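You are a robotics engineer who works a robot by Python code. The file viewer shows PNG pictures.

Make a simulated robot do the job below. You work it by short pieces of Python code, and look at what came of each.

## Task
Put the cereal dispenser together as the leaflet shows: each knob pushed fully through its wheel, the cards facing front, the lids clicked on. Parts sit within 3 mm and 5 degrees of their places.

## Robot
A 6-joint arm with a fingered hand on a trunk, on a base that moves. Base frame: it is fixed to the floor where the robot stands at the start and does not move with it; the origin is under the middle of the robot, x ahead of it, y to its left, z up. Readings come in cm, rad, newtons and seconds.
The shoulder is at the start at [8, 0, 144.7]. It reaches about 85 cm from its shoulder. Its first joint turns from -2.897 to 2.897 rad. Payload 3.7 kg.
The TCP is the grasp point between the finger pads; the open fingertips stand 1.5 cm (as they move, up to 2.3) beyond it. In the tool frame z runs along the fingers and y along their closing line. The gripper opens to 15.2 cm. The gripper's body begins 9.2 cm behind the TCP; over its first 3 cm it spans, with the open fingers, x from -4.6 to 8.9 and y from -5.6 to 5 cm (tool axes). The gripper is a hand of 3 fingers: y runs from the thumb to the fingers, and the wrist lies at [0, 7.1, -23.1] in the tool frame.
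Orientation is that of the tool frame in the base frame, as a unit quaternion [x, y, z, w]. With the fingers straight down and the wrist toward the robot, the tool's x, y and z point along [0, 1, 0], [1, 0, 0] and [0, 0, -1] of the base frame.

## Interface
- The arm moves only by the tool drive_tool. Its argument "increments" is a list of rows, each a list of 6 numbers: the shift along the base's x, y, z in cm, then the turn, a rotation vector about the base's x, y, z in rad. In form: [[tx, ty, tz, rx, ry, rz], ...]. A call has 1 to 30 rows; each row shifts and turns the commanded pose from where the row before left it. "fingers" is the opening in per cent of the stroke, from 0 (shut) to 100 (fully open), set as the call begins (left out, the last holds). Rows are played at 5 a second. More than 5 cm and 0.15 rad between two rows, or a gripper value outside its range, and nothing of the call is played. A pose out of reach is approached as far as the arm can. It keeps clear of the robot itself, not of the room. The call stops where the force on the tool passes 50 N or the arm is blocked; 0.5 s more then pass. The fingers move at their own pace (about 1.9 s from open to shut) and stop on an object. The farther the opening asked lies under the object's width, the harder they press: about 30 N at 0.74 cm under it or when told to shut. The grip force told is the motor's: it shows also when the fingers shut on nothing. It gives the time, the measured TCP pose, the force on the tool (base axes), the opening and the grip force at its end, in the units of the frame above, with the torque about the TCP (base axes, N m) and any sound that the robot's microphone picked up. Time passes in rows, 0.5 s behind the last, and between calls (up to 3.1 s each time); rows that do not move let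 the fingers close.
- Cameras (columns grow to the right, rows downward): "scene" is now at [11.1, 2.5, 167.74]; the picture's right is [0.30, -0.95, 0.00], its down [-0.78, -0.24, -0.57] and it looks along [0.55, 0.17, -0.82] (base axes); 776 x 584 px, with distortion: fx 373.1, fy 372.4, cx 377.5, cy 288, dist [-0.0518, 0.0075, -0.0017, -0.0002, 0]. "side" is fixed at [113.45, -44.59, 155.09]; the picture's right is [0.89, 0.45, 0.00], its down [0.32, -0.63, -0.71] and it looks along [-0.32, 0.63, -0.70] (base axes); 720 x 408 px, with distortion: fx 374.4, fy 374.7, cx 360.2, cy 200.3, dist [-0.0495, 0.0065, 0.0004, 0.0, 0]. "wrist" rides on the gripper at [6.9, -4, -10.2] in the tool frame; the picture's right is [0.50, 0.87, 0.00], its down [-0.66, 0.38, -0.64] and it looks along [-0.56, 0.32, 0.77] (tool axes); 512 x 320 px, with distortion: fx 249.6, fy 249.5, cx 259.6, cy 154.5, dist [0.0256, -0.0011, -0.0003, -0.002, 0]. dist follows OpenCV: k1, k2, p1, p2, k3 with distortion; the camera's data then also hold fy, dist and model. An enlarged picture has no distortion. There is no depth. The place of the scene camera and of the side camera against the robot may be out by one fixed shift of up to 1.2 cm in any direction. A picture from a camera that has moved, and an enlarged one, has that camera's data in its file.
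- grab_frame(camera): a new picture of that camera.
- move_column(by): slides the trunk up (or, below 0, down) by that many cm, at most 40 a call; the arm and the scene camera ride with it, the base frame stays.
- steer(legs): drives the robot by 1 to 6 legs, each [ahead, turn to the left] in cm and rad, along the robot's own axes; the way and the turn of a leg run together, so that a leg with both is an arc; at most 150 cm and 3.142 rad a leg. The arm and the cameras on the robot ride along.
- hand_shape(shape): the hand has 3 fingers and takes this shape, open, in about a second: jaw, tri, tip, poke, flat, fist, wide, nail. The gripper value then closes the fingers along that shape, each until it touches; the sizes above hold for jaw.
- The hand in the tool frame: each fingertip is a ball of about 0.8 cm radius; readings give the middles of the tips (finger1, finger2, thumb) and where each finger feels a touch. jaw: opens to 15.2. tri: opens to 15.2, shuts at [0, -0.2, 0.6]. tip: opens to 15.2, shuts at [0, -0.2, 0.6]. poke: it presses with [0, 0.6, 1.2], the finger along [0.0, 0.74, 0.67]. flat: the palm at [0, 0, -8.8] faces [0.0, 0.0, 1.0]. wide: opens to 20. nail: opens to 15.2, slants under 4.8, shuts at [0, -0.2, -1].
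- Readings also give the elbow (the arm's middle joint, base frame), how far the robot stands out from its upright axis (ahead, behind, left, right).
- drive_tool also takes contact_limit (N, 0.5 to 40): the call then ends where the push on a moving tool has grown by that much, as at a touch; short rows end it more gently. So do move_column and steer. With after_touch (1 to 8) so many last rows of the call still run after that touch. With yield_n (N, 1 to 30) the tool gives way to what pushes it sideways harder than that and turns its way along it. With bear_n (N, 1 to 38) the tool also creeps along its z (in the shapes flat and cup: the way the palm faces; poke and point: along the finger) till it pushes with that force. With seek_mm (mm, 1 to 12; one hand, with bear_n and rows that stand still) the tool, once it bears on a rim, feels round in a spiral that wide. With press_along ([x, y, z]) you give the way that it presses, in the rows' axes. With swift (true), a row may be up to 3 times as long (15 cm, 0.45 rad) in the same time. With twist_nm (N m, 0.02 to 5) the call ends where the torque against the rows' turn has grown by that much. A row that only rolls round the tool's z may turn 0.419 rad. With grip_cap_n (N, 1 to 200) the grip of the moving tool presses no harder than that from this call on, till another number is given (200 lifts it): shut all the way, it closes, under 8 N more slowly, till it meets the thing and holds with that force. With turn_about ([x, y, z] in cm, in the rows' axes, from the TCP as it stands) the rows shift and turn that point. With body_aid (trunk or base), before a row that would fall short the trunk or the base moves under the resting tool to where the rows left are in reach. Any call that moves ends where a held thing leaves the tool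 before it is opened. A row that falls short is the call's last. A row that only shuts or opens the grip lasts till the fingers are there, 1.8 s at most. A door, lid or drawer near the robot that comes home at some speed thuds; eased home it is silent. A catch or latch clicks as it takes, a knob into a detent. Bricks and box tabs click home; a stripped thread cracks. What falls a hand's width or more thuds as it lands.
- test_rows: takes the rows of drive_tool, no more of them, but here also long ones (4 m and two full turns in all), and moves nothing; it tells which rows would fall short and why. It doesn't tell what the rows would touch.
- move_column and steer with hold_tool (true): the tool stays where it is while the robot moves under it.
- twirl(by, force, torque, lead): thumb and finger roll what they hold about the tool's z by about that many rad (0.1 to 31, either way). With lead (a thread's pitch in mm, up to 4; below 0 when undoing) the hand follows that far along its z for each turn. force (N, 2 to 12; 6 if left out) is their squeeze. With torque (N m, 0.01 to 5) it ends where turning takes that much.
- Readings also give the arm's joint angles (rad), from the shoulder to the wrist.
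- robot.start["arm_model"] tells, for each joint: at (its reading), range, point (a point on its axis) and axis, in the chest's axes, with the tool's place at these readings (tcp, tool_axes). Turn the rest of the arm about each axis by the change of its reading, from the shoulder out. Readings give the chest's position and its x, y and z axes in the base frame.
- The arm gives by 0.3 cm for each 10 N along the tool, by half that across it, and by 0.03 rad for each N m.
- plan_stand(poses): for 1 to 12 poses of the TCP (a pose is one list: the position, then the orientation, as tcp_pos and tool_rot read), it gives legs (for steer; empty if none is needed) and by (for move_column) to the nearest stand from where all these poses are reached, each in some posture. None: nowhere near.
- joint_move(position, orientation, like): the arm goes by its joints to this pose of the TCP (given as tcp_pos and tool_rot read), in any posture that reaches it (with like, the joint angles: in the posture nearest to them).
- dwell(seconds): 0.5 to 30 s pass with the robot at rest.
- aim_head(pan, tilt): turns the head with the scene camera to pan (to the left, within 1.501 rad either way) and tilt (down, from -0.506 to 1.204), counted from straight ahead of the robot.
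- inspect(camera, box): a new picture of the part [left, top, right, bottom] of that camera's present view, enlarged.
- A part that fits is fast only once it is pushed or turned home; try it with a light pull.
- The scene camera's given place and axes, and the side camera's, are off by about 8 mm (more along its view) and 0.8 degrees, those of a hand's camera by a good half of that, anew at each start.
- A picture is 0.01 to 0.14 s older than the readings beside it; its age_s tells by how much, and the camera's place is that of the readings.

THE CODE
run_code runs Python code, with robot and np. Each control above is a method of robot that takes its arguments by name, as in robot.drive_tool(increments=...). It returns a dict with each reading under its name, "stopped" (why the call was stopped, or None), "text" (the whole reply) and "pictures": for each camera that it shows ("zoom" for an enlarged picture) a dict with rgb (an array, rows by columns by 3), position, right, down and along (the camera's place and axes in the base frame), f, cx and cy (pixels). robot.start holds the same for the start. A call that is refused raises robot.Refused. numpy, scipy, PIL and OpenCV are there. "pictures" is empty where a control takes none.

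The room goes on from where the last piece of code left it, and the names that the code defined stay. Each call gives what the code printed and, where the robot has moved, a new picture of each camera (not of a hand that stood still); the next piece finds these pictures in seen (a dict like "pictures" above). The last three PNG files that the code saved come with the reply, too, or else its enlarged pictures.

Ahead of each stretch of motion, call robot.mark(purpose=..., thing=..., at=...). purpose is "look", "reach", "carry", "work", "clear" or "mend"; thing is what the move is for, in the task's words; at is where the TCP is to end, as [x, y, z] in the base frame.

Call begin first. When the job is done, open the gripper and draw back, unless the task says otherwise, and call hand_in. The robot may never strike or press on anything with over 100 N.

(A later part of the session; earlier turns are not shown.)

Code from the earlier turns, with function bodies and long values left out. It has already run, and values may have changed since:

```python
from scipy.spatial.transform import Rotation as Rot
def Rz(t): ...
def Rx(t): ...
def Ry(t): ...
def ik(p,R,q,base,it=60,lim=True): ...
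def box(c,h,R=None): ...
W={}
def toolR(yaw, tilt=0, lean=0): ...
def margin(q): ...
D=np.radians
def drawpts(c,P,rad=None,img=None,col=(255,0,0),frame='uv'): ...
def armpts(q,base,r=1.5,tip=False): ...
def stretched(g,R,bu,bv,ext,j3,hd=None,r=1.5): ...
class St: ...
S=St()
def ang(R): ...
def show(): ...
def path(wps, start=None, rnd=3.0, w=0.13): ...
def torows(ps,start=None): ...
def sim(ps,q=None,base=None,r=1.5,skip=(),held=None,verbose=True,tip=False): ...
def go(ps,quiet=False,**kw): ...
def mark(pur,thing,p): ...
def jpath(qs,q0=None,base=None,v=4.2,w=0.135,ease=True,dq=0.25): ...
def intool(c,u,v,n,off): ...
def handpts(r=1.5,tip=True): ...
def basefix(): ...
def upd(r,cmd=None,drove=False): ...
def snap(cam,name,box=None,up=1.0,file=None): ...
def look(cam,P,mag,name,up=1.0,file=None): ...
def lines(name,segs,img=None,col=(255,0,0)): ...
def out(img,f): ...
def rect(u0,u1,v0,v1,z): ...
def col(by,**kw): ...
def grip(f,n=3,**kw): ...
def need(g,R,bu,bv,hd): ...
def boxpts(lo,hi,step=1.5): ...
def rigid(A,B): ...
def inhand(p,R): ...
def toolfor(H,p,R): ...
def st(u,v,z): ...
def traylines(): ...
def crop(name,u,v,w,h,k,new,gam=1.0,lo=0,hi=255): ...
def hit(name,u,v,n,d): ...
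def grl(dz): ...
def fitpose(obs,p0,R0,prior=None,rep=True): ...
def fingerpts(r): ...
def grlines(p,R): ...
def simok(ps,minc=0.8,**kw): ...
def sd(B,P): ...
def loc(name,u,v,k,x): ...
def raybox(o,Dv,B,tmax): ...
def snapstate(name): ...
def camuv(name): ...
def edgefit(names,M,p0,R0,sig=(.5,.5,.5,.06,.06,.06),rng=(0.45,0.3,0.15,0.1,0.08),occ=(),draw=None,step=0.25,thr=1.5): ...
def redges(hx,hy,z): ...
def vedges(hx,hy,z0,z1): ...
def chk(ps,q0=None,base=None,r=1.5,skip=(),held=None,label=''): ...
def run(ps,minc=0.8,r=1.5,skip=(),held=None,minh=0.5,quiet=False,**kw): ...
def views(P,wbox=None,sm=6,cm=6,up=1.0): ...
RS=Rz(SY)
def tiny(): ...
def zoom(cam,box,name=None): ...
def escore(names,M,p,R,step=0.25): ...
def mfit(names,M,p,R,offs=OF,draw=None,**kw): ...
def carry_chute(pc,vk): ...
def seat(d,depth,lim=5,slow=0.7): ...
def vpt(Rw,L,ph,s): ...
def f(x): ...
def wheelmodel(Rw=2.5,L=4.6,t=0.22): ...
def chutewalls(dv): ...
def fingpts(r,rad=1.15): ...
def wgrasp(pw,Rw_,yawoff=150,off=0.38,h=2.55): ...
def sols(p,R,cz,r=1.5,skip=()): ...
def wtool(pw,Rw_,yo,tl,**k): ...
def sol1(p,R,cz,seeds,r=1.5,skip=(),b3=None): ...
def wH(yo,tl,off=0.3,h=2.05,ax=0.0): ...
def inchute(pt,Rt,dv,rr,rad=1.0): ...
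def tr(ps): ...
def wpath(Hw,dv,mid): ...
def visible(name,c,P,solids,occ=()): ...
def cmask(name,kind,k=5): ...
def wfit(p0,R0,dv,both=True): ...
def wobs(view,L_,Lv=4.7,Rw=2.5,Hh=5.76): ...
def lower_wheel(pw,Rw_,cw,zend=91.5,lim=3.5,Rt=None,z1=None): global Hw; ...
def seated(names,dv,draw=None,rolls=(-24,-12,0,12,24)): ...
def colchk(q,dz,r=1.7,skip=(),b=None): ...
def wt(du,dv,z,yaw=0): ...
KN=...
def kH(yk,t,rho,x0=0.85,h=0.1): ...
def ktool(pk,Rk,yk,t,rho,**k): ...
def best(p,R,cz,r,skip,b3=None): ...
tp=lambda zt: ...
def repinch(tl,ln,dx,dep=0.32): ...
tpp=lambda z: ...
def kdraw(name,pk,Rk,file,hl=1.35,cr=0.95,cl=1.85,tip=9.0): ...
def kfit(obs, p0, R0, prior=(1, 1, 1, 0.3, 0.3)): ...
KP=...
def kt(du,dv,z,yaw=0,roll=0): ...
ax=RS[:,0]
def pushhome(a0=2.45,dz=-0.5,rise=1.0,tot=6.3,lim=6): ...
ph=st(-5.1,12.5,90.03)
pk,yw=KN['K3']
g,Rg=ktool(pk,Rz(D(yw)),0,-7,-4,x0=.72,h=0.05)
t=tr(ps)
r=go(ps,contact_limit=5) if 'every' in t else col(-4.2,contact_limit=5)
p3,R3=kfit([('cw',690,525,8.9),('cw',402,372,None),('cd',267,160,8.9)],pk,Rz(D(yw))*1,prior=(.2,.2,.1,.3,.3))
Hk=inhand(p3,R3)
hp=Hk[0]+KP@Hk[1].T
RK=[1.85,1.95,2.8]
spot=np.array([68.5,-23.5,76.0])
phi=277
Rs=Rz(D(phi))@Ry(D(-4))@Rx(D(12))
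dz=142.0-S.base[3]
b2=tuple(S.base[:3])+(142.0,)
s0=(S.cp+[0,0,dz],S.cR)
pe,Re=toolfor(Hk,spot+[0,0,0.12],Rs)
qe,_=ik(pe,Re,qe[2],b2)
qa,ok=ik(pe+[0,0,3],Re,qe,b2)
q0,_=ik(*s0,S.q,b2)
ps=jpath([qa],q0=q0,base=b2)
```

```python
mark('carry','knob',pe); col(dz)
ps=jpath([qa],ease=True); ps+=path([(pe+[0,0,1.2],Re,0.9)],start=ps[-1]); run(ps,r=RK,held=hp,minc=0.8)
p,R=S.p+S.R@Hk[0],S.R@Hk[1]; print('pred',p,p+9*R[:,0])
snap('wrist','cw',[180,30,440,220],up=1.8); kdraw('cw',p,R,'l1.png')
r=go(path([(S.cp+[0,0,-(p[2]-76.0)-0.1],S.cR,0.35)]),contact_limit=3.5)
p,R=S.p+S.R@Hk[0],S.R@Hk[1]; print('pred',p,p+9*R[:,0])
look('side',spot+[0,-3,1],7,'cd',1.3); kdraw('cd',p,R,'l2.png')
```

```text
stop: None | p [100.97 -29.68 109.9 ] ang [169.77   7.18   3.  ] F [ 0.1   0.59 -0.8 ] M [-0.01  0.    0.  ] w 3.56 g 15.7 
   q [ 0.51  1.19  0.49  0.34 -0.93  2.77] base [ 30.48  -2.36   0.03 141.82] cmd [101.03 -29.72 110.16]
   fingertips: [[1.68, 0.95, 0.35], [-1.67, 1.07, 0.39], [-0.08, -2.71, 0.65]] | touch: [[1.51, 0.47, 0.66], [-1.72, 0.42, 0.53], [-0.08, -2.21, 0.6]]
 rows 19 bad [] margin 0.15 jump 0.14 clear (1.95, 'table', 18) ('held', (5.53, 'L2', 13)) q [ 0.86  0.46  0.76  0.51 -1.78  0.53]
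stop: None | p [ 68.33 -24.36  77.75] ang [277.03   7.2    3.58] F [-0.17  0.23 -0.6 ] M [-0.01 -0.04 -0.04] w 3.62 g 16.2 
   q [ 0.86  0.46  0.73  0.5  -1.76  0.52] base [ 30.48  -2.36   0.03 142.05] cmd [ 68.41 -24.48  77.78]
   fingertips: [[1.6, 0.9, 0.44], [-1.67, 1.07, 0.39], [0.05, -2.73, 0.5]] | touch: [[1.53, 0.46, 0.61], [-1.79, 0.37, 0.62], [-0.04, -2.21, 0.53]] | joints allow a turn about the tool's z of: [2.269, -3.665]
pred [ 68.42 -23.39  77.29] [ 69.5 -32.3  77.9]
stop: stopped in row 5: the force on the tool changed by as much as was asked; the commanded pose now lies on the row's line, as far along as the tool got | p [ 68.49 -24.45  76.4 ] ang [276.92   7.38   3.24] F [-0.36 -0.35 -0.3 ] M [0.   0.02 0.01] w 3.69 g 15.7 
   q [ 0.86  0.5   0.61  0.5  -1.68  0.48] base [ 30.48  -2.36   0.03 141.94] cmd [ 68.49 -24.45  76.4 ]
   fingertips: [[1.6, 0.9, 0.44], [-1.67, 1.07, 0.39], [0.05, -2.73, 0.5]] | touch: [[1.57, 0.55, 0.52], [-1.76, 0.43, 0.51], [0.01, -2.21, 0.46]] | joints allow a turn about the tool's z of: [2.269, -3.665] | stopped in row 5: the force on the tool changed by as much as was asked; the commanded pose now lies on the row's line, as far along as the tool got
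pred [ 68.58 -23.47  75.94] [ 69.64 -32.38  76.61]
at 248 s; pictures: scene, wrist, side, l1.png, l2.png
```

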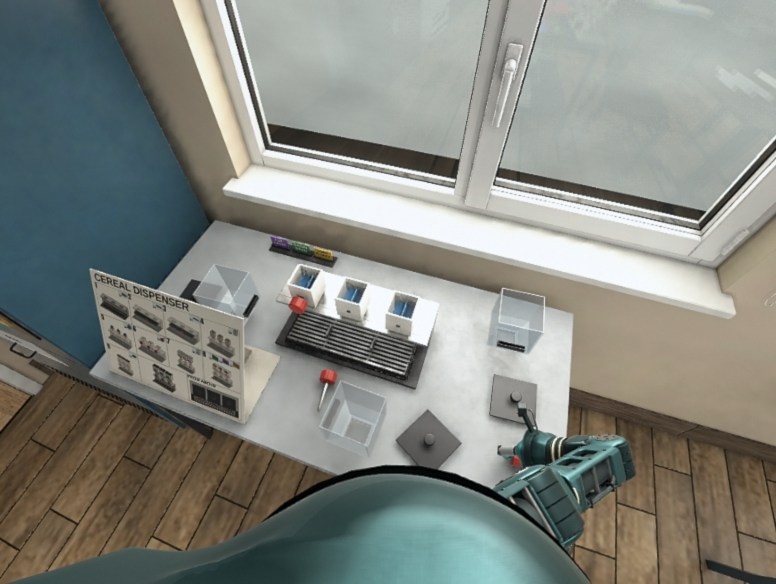

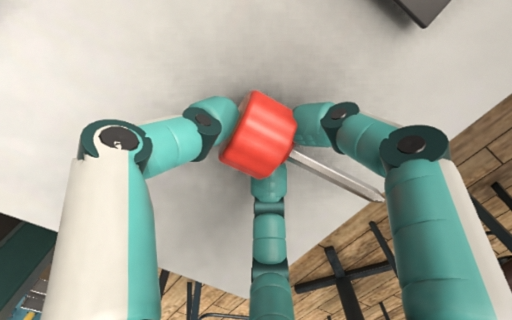

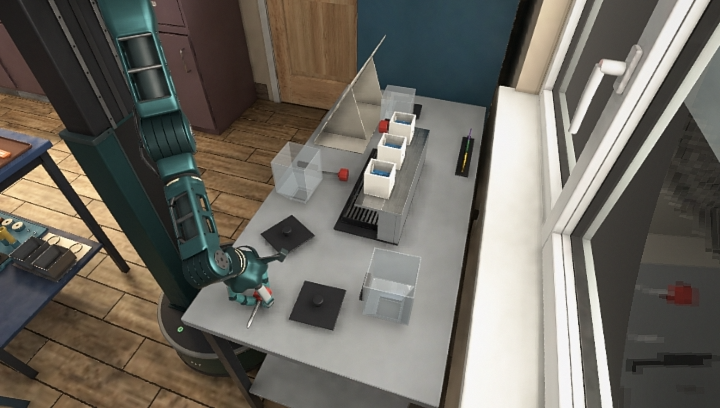

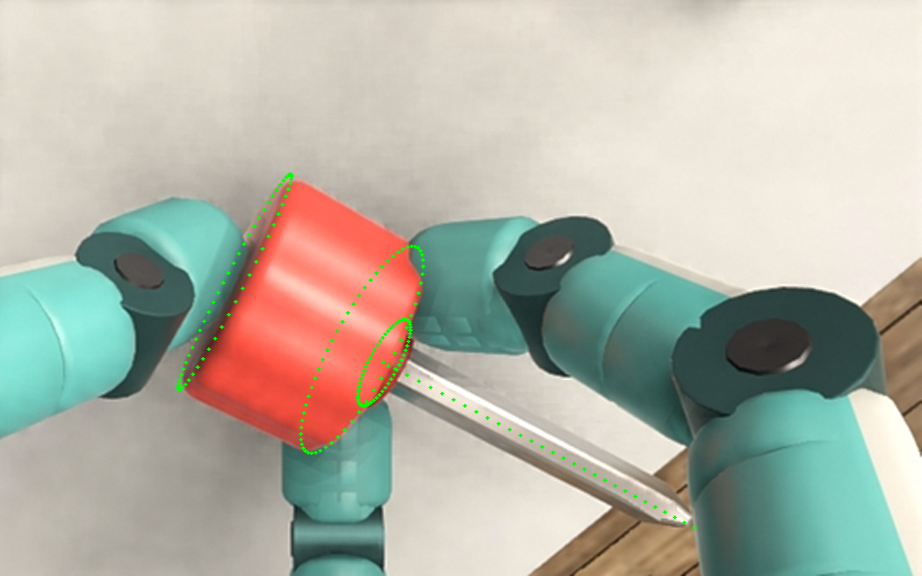

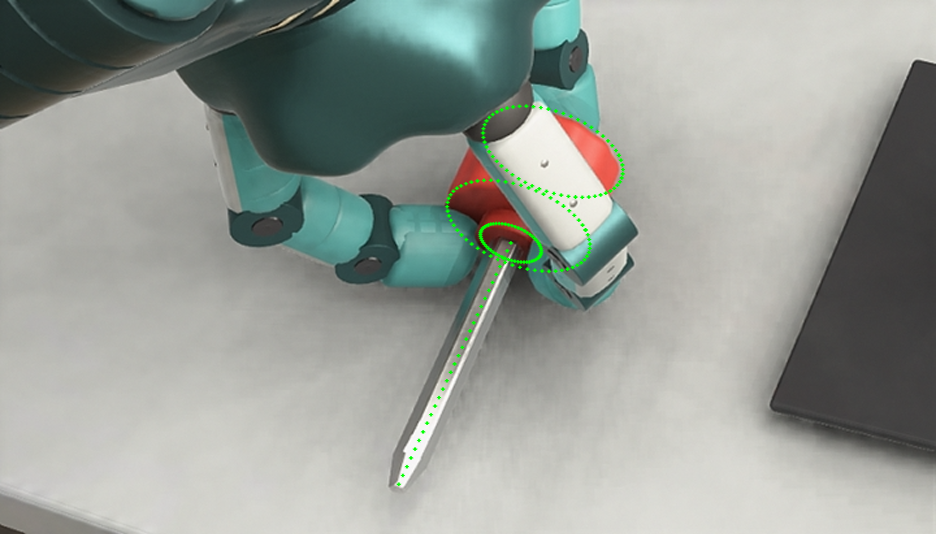

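```python
KN['K3']=(np.array([68.6,-23.45,76.0]),276.8); pk,yw=KN['K3']; W['K3']=box(pk,[1.25,2,2],Rz(D(yw)))
g,Rg=ktool(pk,Rz(D(yw)),240,3,8,x0=.72,h=0.05)
upp=g-Rg[:,2]*3.3
pa=path([(S.cp-S.cR[:,2]*2.2,S.cR,1.1)])
Rm=Rg@Rz(D(-120)); print(ang(Rm),ang(S.cR),ang(Rg))
pa+=[(upp,Rm)]
pb=[(upp,Rm@Rz(D(a_))) for a_ in(12,32,54,76,98,112,120)]
q=chk(pa+pb,r=3.7,skip=('table',)); print(tr(pa+pb)); chk([(g,Rg)],q,r=3.7,skip=('K3',))
assert chk.ok
mark('clear','knob',upp); grip(38,2); mark('reach','knob',g); r=go(pa+pb)
snap('wrist','cw',[180,0,360,200],up=2.0); look('side',pk+[0,-3,1],7,'cd',1.3)
kdraw('cw',pk,Rz(D(yw)),'l1.png'); kdraw('cd',pk,Rz(D(yw)),'l2.png')
```

```text
[276.44   8.29  -2.06] [276.92   7.38   3.24] [156.44   8.29  -2.06]
 rows 11 bad [] margin 0.14 jump 0.38 clear (0.47, 'K3', 2)  q [ 0.77 -0.06  1.54  0.42 -0.71  2.61]
every row is in reach
 rows 1 bad [] margin 0.48 jump 0.17 clear (0.74, 'table', 0)  q [ 0.76 -0.02  1.36  0.48 -0.58  2.53]
stop: None | p [ 68.5  -24.45  76.38] ang [276.89   7.41   3.13] F [ 0.95  0.25 -0.4 ] M [0.02 0.01 0.  ] w 5.69 g 0.2 
   q [ 0.86  0.5   0.61  0.5  -1.68  0.48] base [ 30.48  -2.36   0.03 141.93] cmd [ 68.49 -24.45  76.4 ]
   mean force: [-0.03, 0.18, 0.51] | fingertips: [[3.1, 1.85, 0.5], [-3.17, 1.95, 0.58], [-0.01, -3.76, 0.67]] | joints allow a turn about the tool's z of: [2.269, -3.665]
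stop: None | p [ 68.15 -24.    80.09] ang [156.29   8.48  -1.82] F [-0.55 -0.92  0.2 ] M [ 0.01 -0.02  0.  ] w 5.71 g 0.2 
   q [ 0.77 -0.07  1.54  0.42 -0.71  2.6 ] base [ 30.48  -2.36   0.03 141.99] cmd [ 68.12 -24.03  79.91]
   fingertips: [[3.18, 1.91, 0.59], [-3.17, 1.95, 0.58], [-0.04, -3.68, 0.66]] | joints allow a turn about the tool's z of: [0.175, -5.934]
at 252 s; pictures: scene, wrist, side, l1.png, l2.png
```

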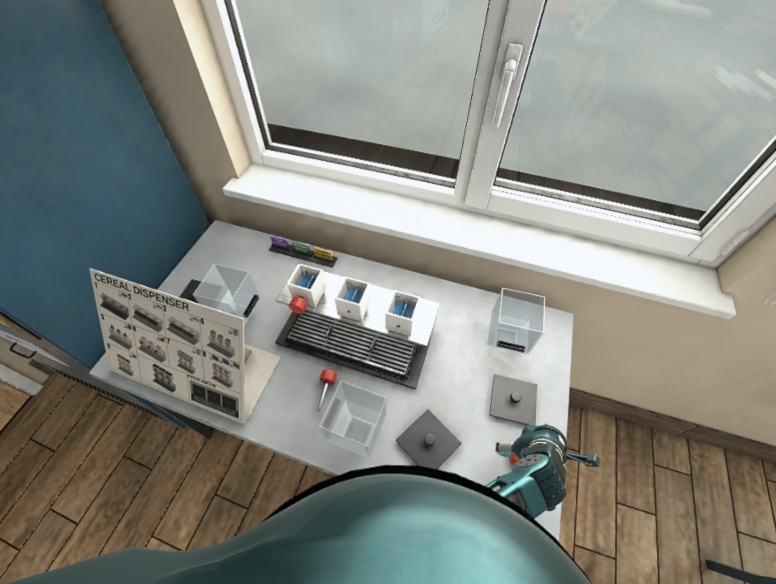

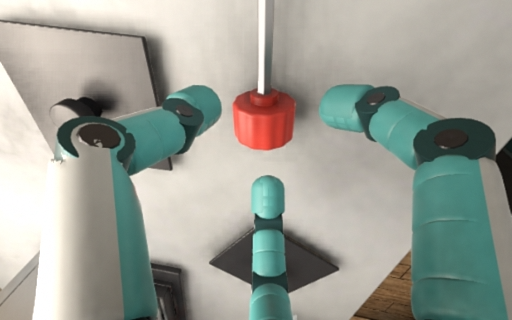

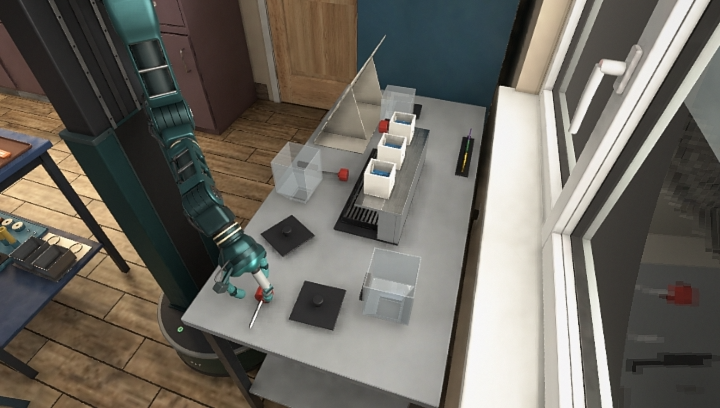

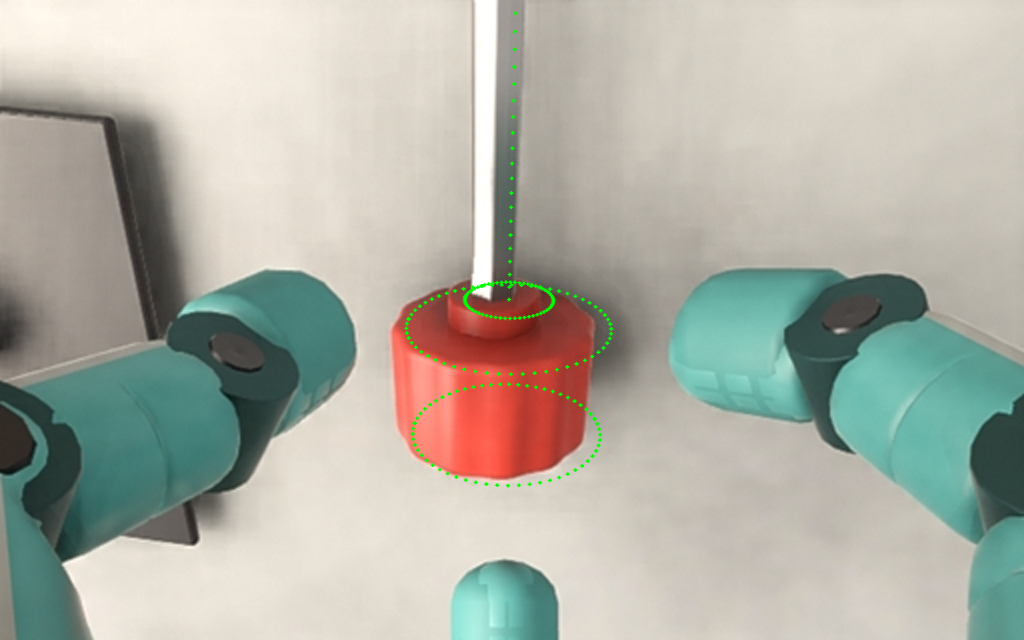

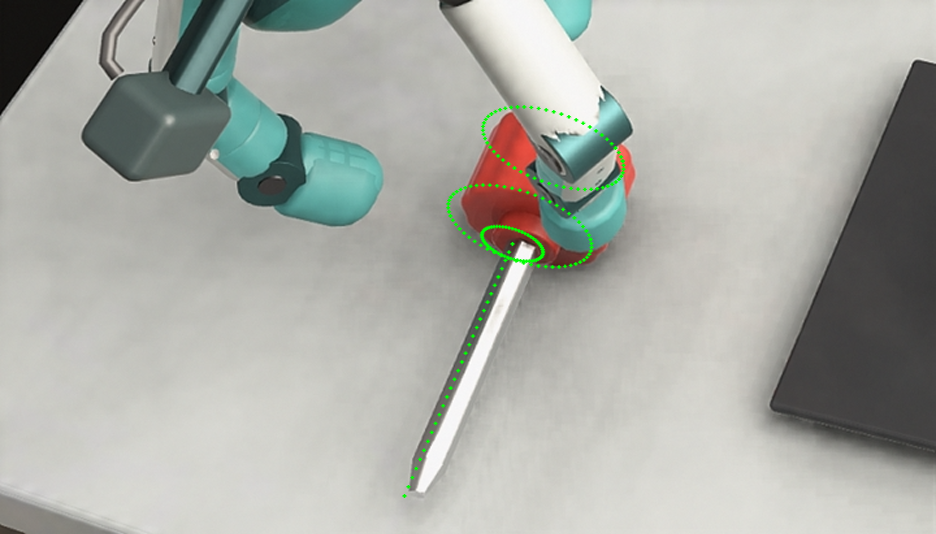

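```python
p,R=kfit([('cw',493,294,1.75),('cw',499,2,None),('cd',416,493,8.9),('cd',524,247,1.75)],pk,Rz(D(yw)),prior=(1,1,.02,.3,.01))
pk=p; yw=np.degrees(np.arctan2(R[1,0],R[0,0]))
g,Rg=ktool(pk,Rz(D(yw)),240,3,8,x0=.72,h=0.0)
r=go(path([(g-Rg[:,2]*2.4,Rg,0.6),(g,Rg,0.8)],rnd=0.3),contact_limit=5)
if not r['stopped']: grip(0,4,grip_cap_n=16)
snap('wrist','cw',[180,0,360,200],up=2.0); look('side',pk+[0,-3,1],7,'cd',1.3)
kdraw('cw',pk,Rz(D(yw)),'l1.png'); kdraw('cd',pk,Rz(D(yw)),'l2.png')
```

```text
knob [ 68.93 -23.46  75.99] tip [ 69.91 -32.41  76.  ] yaw -83.7 pitch-up 0.1 res [-0.1  0.6 -0.3 -0.6  0.7 -0.5  0.1]
stop: None | p [ 68.85 -24.1   76.8 ] ang [156.02   8.42  -1.87] F [ 0.49 -0.08 -0.4 ] M [ 0.01 -0.02  0.  ] w 5.71 g 0.0 
   q [ 0.75 -0.02  1.36  0.47 -0.58  2.55] base [ 30.48  -2.36   0.03 141.99] cmd [ 68.92 -24.16  76.59]
   fingertips: [[3.18, 1.91, 0.59], [-3.17, 1.95, 0.58], [-0.04, -3.68, 0.66]] | joints allow a turn about the tool's z of: [0.175, -5.934]
stop: None | p [ 68.84 -24.11  76.78] ang [156.03   8.41  -1.89] F [-0.13  0.43 -0.6 ] M [-0.01  0.03  0.03] w 3.02 g 16.5 
   q [ 0.75 -0.02  1.36  0.47 -0.58  2.54] base [ 30.48  -2.36   0.03 142.  ] cmd [ 68.92 -24.16  76.59]
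   mean force: [-0.14, -0.09, -0.02] | fingertips: [[1.53, 0.85, 0.44], [-2.38, 1.37, 0.63], [0.0, -1.84, 0.37]] | touch: [[1.02, 0.9, 0.5], [-1.95, 1.11, 0.6], [-0.26, -1.35, 0.36]] | joints allow a turn about the tool's z of: [0.175, -5.934]
at 256 s; pictures: scene, wrist, side, l1.png, l2.png
```

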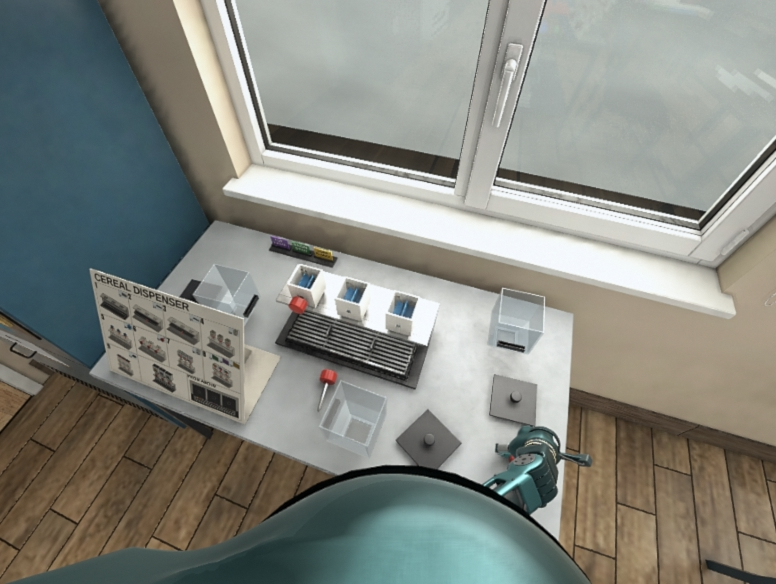

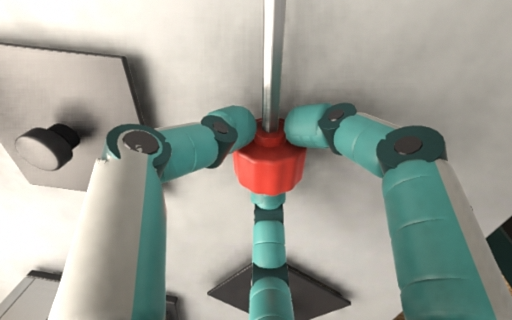

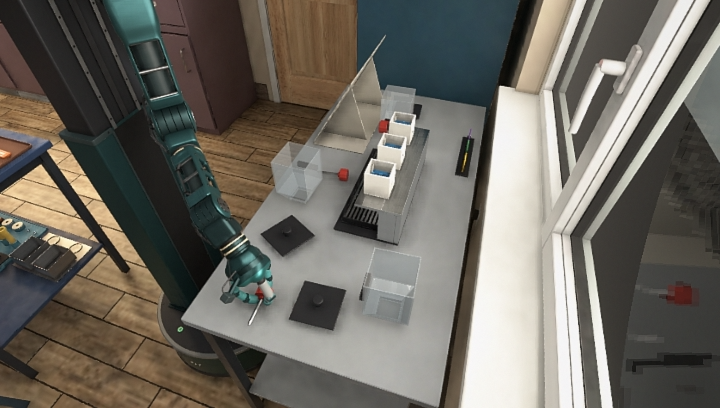

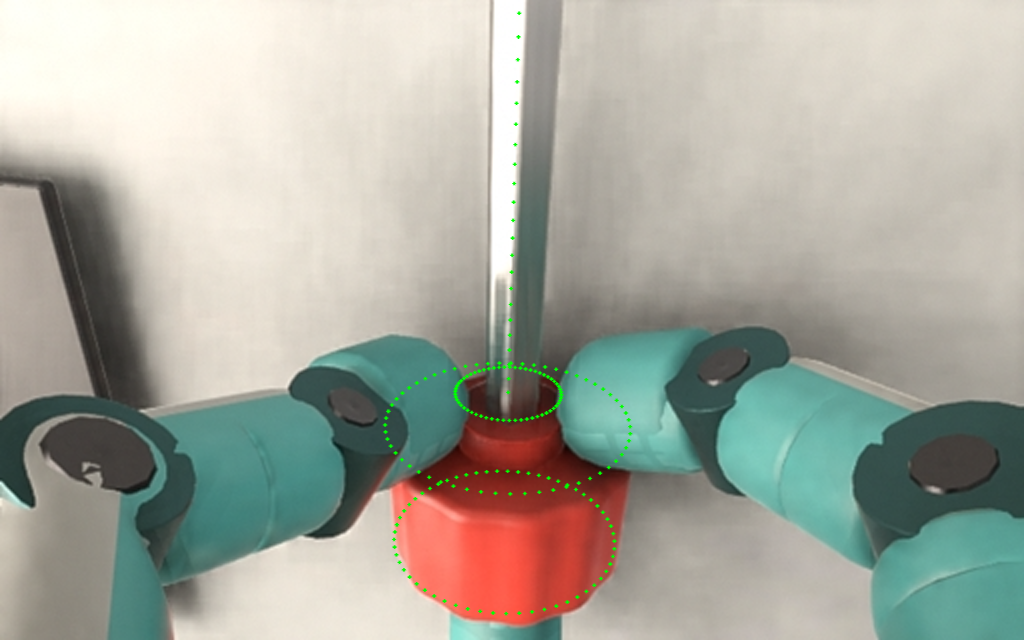

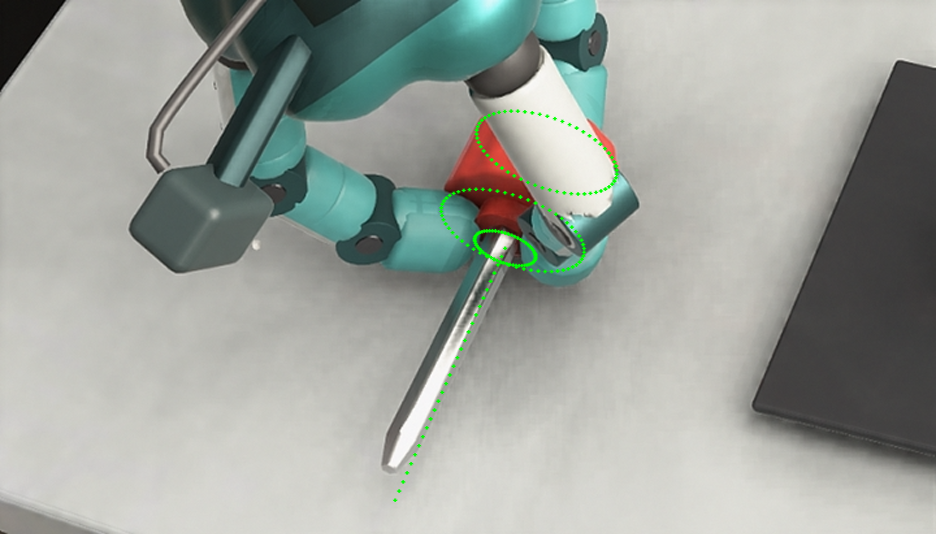

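```python
p,R=kfit([('cw',513,411,1.75),('cw',527,2,None),('cd',390,466,8.9),('cd',503,238,1.75)],pk,Rz(D(yw)),prior=(1,1,.2,.3,.3))
Hk=inhand(p,R); hp=Hk[0]+KP@Hk[1].T; RK=[1.8,2.75,1.85]; W.pop('K3')
pc=path([(S.cp+[0,0,5],S.cR,2.5),(*kt(-17,-27,89,-35),4.5),(*kt(-15,-15.5,90.1,-6),3.5),(*kt(-13.3,-12.5,90.15),2)],rnd=3)
q=chk(pc,r=RK,held=hp); t=tr(pc); print(t,ang(pc[-1][1]))
for du in(-8,-7.5): chk([kt(du,-12.5,90.05)],q,r=RK)
mark('carry','knob',kt(-7.8,-12.5,90.05)[0]); run(pc,r=RK,held=hp,minh=0.4)
p,R=S.p+S.R@Hk[0],S.R@Hk[1]; print('pred',p,p+9*R[:,0])
snap('wrist','cw',[180,0,360,200],up=2.0); look('side',st(-7,-12.5,91),8,'cd',1.4); look('scene',st(-6,-12.5,90),9,'cs',1.1)
kdraw('cw',p,R,'l1.png'); kdraw('cd',p,R,'l2.png'); kdraw('cs',p,R,'l3.png')
```

```text
knob [ 68.8  -23.2   75.89] tip [ 69.71 -32.1   76.86] yaw -84.2 pitch-up 6.2 res [ 0.2 -0.2 -0.2 -0.4  0.2  0.4 -0.6]
 rows 16 bad [] margin 0.34 jump 0.12 clear (2.05, 'table', 0) ('held', (0.95, 'P3', 15)) q [-0.06  0.17  1.69  0.69 -1.45  2.29]
every row is in reach [239.47  -3.44   8.2 ]
 rows 1 bad [] margin 0.61 jump 0.23 clear (0.23, 'P3', 0)  q [-0.05  0.33  1.46  0.7  -1.4   2.23]
 rows 1 bad [] margin 0.62 jump 0.26 clear (-0.27, 'P3', 0)  q [-0.05  0.34  1.43  0.7  -1.39  2.23]
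 rows 16 bad [] margin 0.34 jump 0.12 clear (2.05, 'table', 0) ('held', (0.95, 'P3', 15)) q [-0.06  0.17  1.69  0.69 -1.45  2.29]
stop: None | p [75.84 10.27 91.17] ang [239.53  -3.36   8.16] F [-0.05 -0.3   0.  ] M [-0.   -0.01 -0.02] w 2.96 g 16.8 
   q [-0.06  0.17  1.7   0.69 -1.45  2.29] base [ 30.48  -2.36   0.03 142.  ] cmd [75.89 10.2  90.94]
   fingertips: [[1.57, 0.83, 0.43], [-2.38, 1.37, 0.63], [0.04, -1.88, 0.49]] | touch: [[1.04, 1.0, 0.4], [-2.03, 1.15, 0.65], [-0.28, -1.48, 0.43]] | joints allow a turn about the tool's z of: [0.524, -1.047]
pred [74.84 10.32 90.38] [83.84 10.3  90.4 ]
at 260 s; pictures: scene, wrist, side, l1.png, l2.png, l3.png
```

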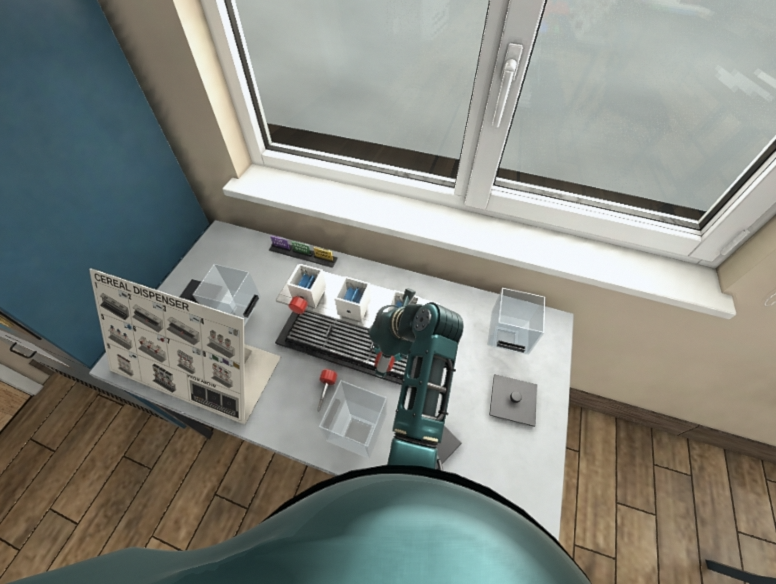

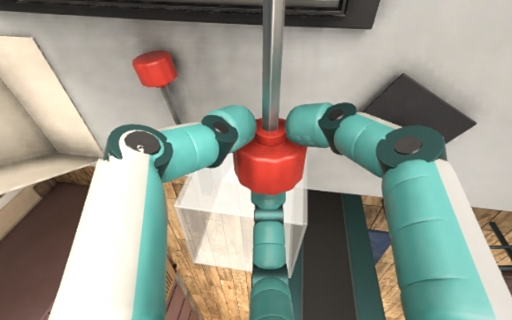

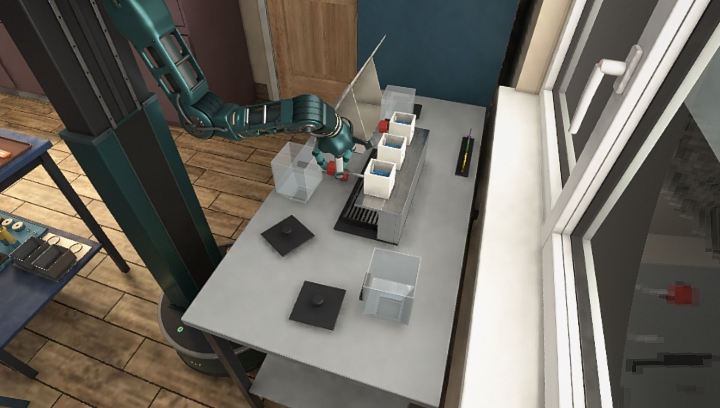

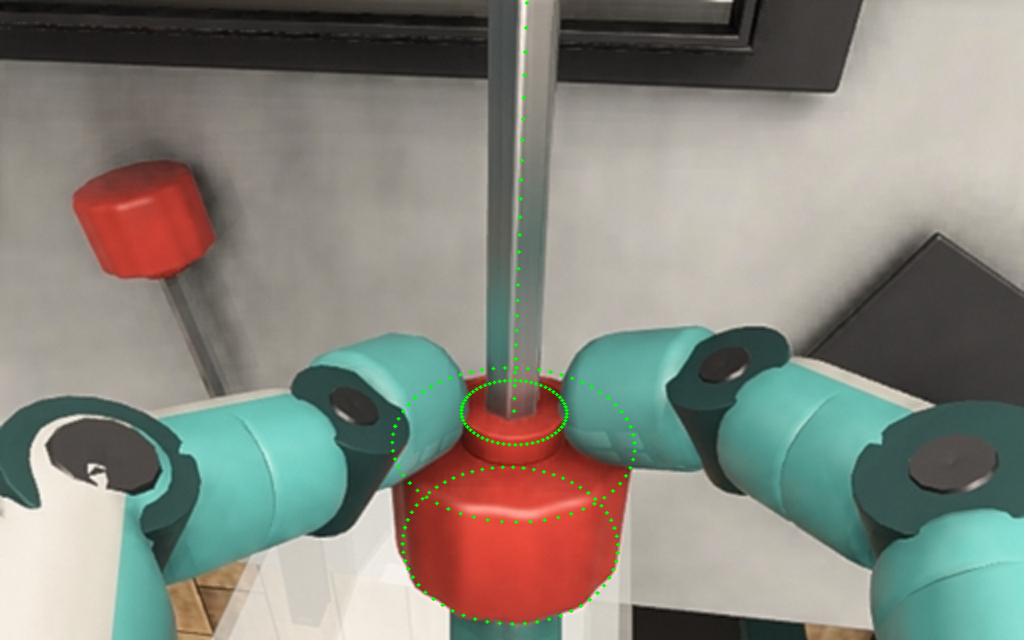

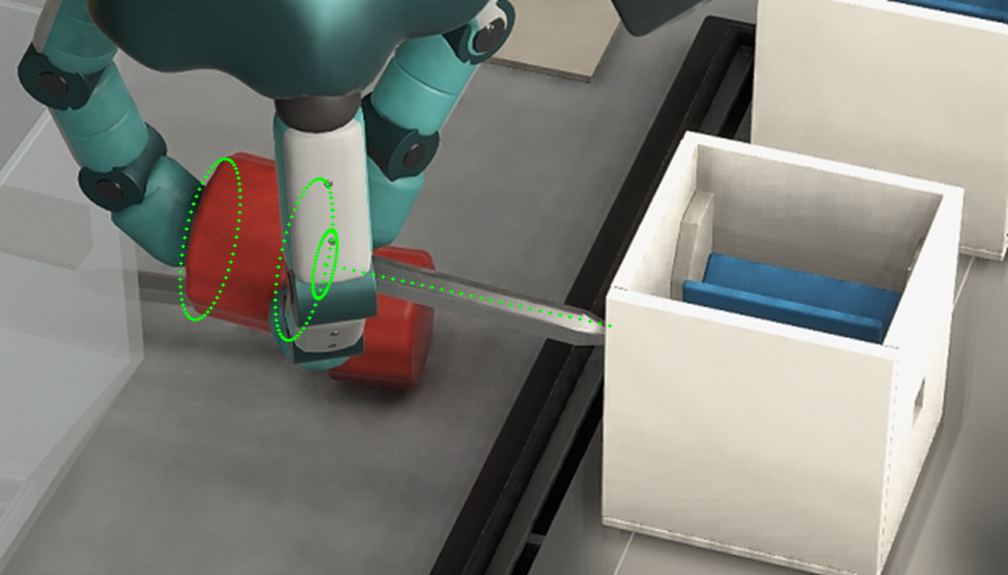

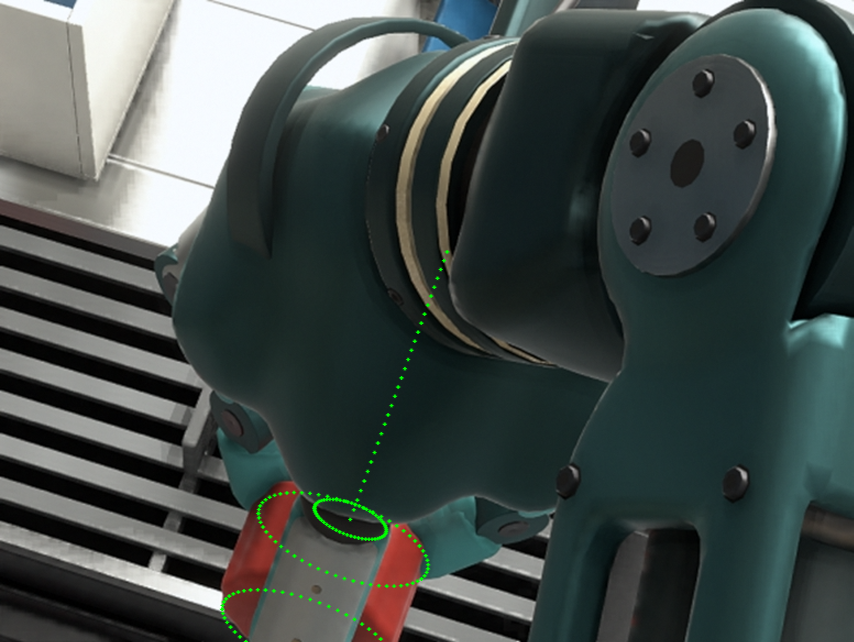

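```python
p,R=kfit([('cw',513,411,1.75),('cw',524,2,None),('cd',604,333,8.9),('cd',378,277,None),('cd',560,322,None)],p,R,prior=(1,1,1,.3,.3))
def insert(p,R,dv,duend=-7.95,z=90.05,lim=5):
    H_=(S.cR.T@(p-S.cp),S.cR.T@R); x_=R[:,0]; k_=np.cross(x_,ax); Rn=Rot.from_rotvec(k_).as_matrix()@R
    du0=(p-st(0,dv,z))@ax; tt=lambda du:toolfor(H_,st(du,dv,z),Rn)
    ps=path([(*tt(du0+0.55),0.3),(*tt(du0+2.2),0.3),(*tt(duend),0.5)],rnd=0.1,w=0.02); chk(ps,r=RK); t=tr(ps); print(t)
    assert chk.ok and 'every' in t
    mark('work','knob',ps[-1][0]); r=go(ps,contact_limit=lim); return S.cp+S.cR@H_[0],S.cR@H_[1],r
p,R,r=insert(p,R,-12.5)
snap('wrist','cw',[130,0,410,200],up=1.8); look('side',st(-3,-12.5,91),8,'cd',1.3)
kdraw('cw',p,R,'l1.png'); kdraw('cd',p,R,'l2.png'); print(p)
```

```text
knob [74.81 10.32 90.43] tip [83.8  10.37 90.06] yaw 0.3 pitch-up -2.4 res [-0.   0.   0.   0.1 -0.   0.1  0. ]
 rows 16 bad [] margin 0.57 jump 0.02 clear (0.22, 'P3', 15)  q [-0.05  0.3   1.49  0.7  -1.36  2.21]
every row is in reach
stop: None | p [81.12 10.16 90.6 ] ang [239.38  -1.01   8.17] F [-0.01  1.22  0.4 ] M [ 0.   -0.06  0.03] w 3.05 g 16.4 
   q [-0.05  0.29  1.5   0.7  -1.37  2.22] base [ 30.48  -2.36   0.03 142.  ] cmd [81.3  10.12 90.6 ]
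   fingertips: [[1.57, 0.83, 0.43], [-2.38, 1.37, 0.63], [-0.02, -1.85, 0.46]] | touch: [[1.11, 0.97, 0.48], [-1.99, 1.08, 0.55], [-0.33, -1.4, 0.5]] | joints allow a turn about the tool's z of: [0.698, -1.222]
[80.24 10.25 90.05]
at 263 s; pictures: scene, wrist, side, l1.png, l2.png
```

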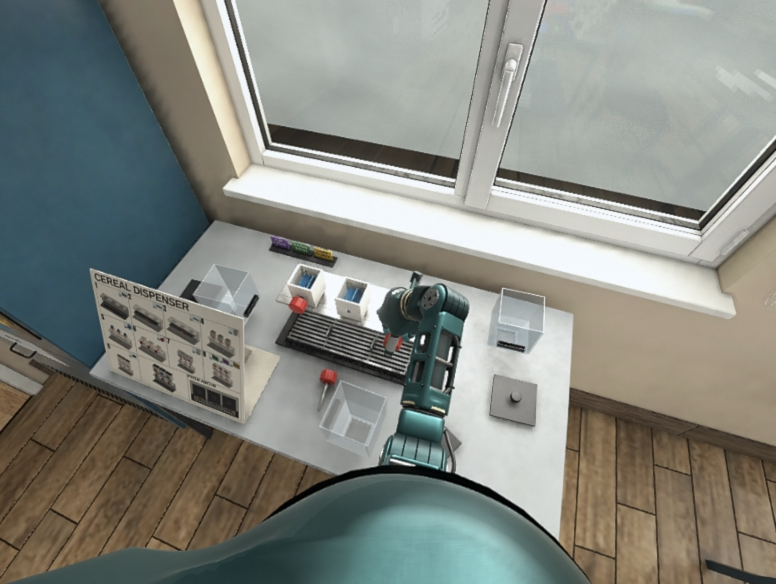

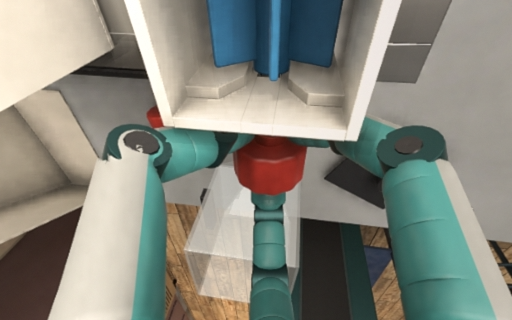

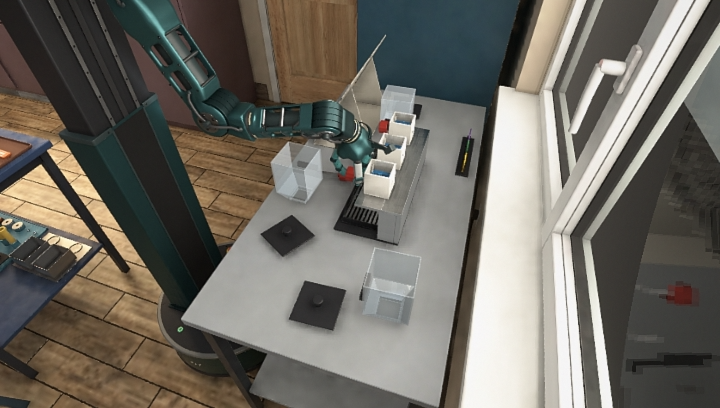

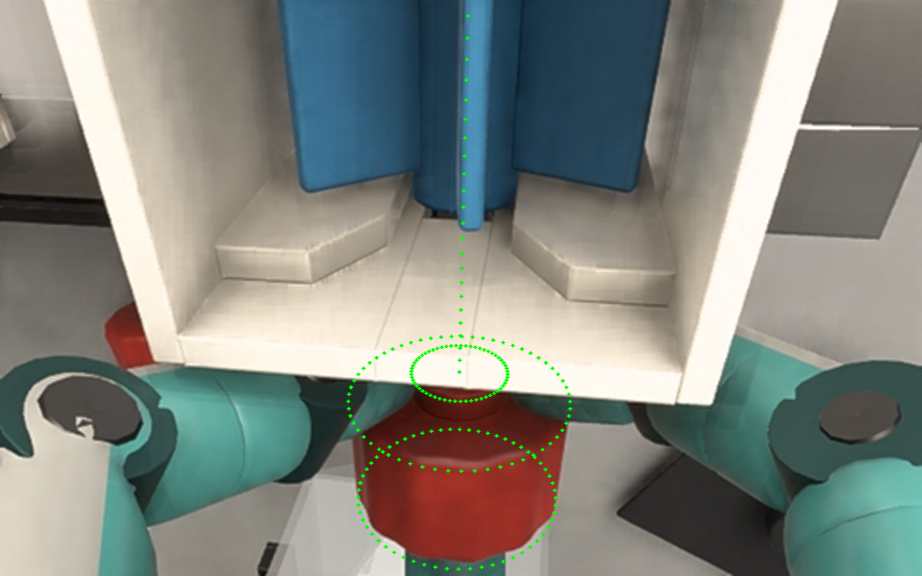

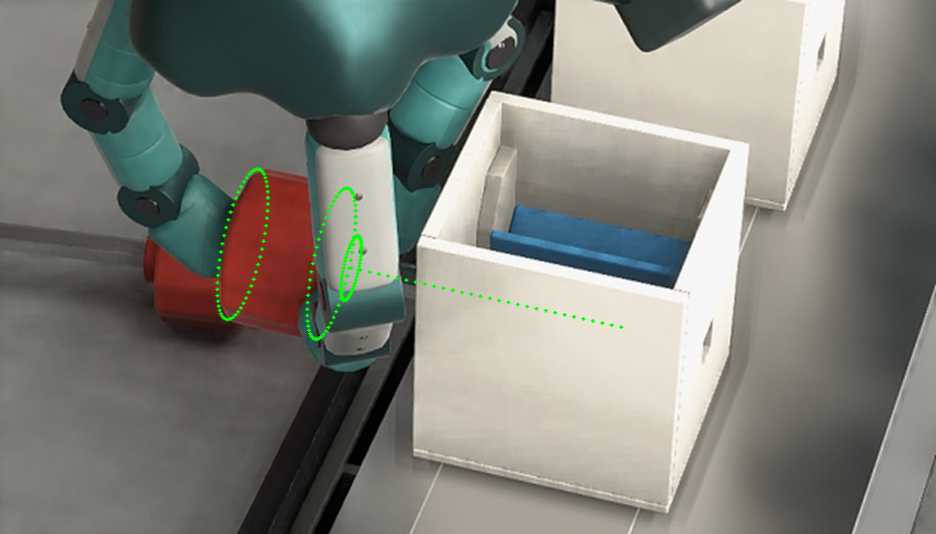

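```python
grip(63,3,grip_cap_n=200)
r=pushhome(a0=2.5,dz=-0.65,rise=0.85,tot=7.5,lim=14); print(r['text'])
ph=st(-5.1,-12.5,90.03); snap('wrist','cw',None,up=1.8); look('side',st(-1,-12.5,91),8,'cd',1.3)
kdraw('cw',ph,RS,'l1.png'); kdraw('cd',ph,RS,'l2.png')
```

```text
stop: None | p [81.18 10.14 90.65] ang [239.35  -0.98   8.07] F [-0.25 -0.26 -0.6 ] M [-0.01  0.   -0.01] w 9.54 g 0.0 
   q [-0.05  0.3   1.5   0.7  -1.37  2.22] base [ 30.48  -2.36   0.03 141.99] cmd [81.3  10.12 90.6 ]
   mean force: [0.04, 0.05, -0.08] | fingertips: [[4.73, 2.82, 0.65], [-4.91, 2.78, 0.61], [0.04, -5.67, 0.61]] | joints allow a turn about the tool's z of: [0.698, -1.222]
 rows 26 bad [] margin 0.65 jump 0.03 clear (0.34, 'P3', 5)  q [-0.04  0.55  1.08  0.73 -1.25  2.1 ]
every row is in reach
stop: stopped in row 26: the force on the tool changed by as much as was asked; the commanded pose now lies on the row's line, as far along as the tool got | p [87.35 10.17 90.84] ang [239.59  -2.52   8.34] F [-14.84  -0.33   4.4 ] M [0.03 0.28 0.03] w 9.86 g 0.0 
   q [-0.04  0.53  1.12  0.73 -1.29  2.13] base [ 30.47  -2.36   0.03 142.06] cmd [87.35 10.17 90.84]
   fingertips: [[4.73, 2.82, 0.65], [-5.17, 3.05, 0.63], [0.04, -5.67, 0.61]] | touch: [-, [-4.81, 2.87, 0.65], -] | joints allow a turn about the tool's z of: [0.698, -0.873] | stopped in row 26: the force on the tool changed by as much as was asked; the commanded pose now lies on the row's line, as far along as the tool got
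[]
t: 271.3
tcp_pos: [84.59, 23.99, 90.97]
tool_rot: [0.98, -0.182, -0.044, -0.062]
wrist_force: [-14.6, -2.7, 4.4]
moment: [-0.01, 0.28, 0.03]
width: 9.86
grasp_force: 0.0
shape: jaw
fingertips: [[4.73, 2.82, 0.65], [-5.17, 3.05, 0.63], [0.04, -5.67, 0.61]]
touch: [-, [-4.81, 2.87, 0.65], -]
joint angles: [-0.038, 0.525, 0.0, 1.124, 0.73, -1.292, 2.126]
elbow: [57.9, 8.63, 114.58]
joints allow a turn about the tool's z of: [0.698, -0.873]
trunk travel left (down, up): [-78.1, 5.9]
robot x, y, heading: [30.28, 2.17, 0.187]
stands out: [68.5, 26.8, 30.4, 30.4]
chest position: [30.05, 2.53, 142.0]
chest axes: [[0.9827, 0.1852, 0.003], [-0.1852, 0.9827, 0.0], [-0.003, -0.0006, 1.0]]
head pan, tilt: [0.302, 0.963]
stopped in row 26: the force on the tool changed by as much as was asked; the commanded pose now lies on the row's line, as far along as the tool got
at 271 s; pictures: scene, wrist, side, l1.png, l2.png
```

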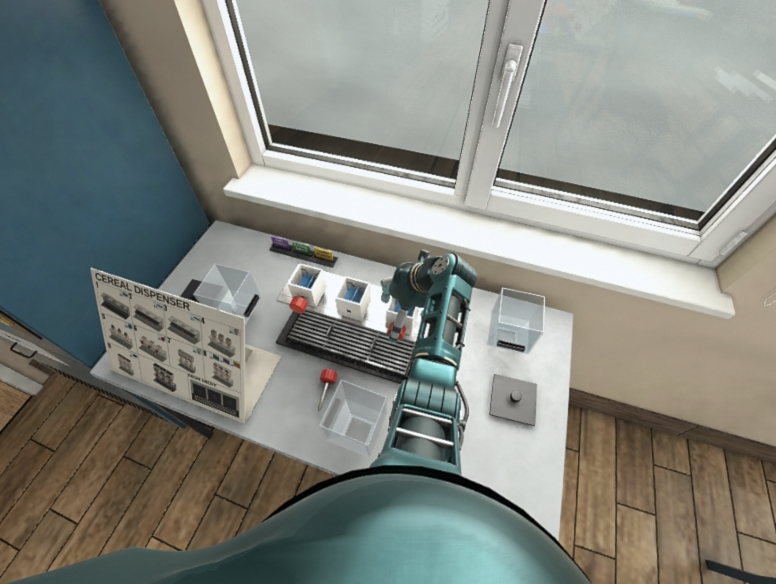

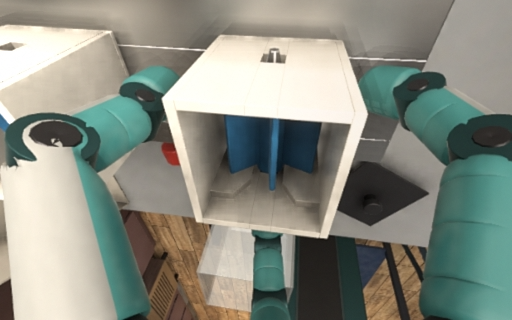

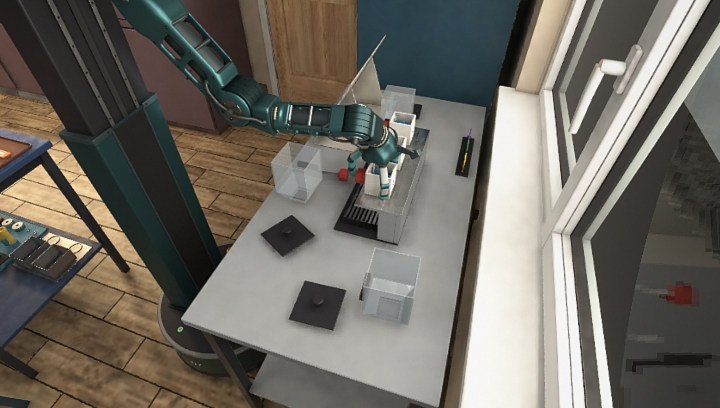

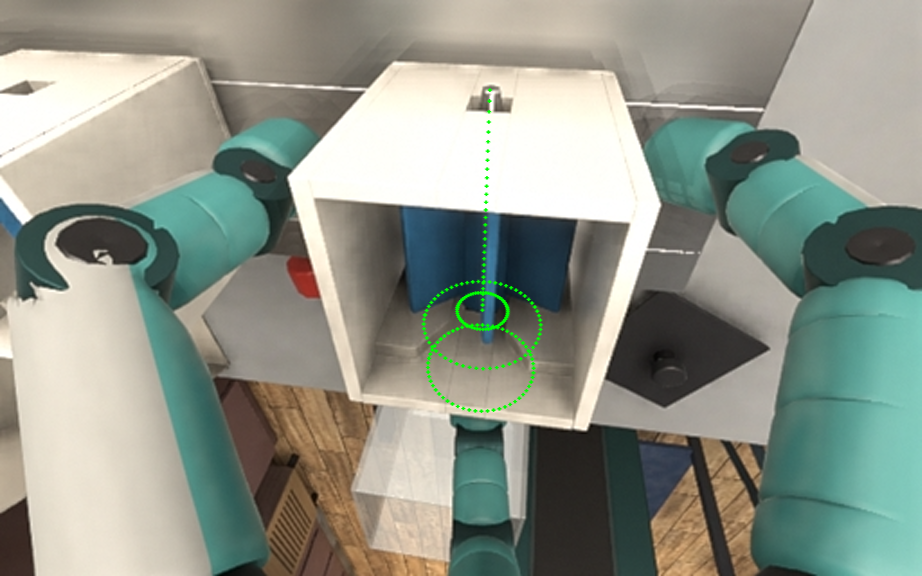

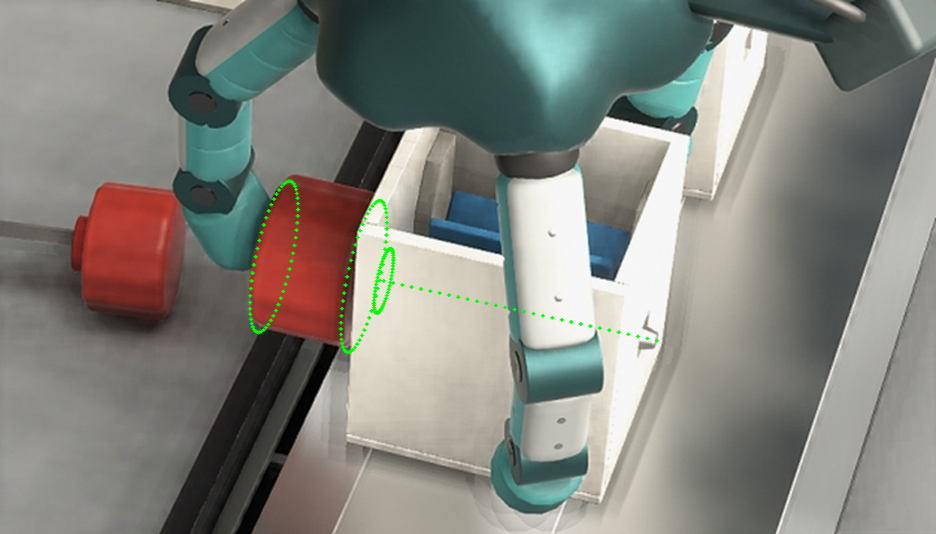

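```python
mark('clear','knob',S.cp-ax*1.7)
r=go(path([(S.cp-ax*1.7,S.cR,0.25)])); upd(r,None); print([l for l in r['text'].split('\n') if 'sound' in l])
snap('wrist','cw',None,up=1.8); look('side',st(-1,-12.5,91),8,'cd',1.3)
kdraw('cw',ph,RS,'l1.png'); kdraw('cd',ph,RS,'l2.png')
```

```text
stop: None | p [86.   10.05 90.89] ang [239.24  -1.32   8.36] F [-6.98 -0.59  0.1 ] M [0.02 0.1  0.01] w 9.16 g 0.2 
   q [-0.04  0.46  1.24  0.72 -1.31  2.15] base [ 30.47  -2.36   0.03 142.05] cmd [85.65 10.17 90.84]
   fingertips: [[4.73, 2.82, 0.65], [-4.23, 2.47, 0.57], [0.04, -5.67, 0.61]] | touch: [-, [-3.76, 2.11, 0.63], -] | joints allow a turn about the tool's z of: [0.698, -1.222]
[]
at 273 s; pictures: scene, wrist, side, l1.png, l2.png
```

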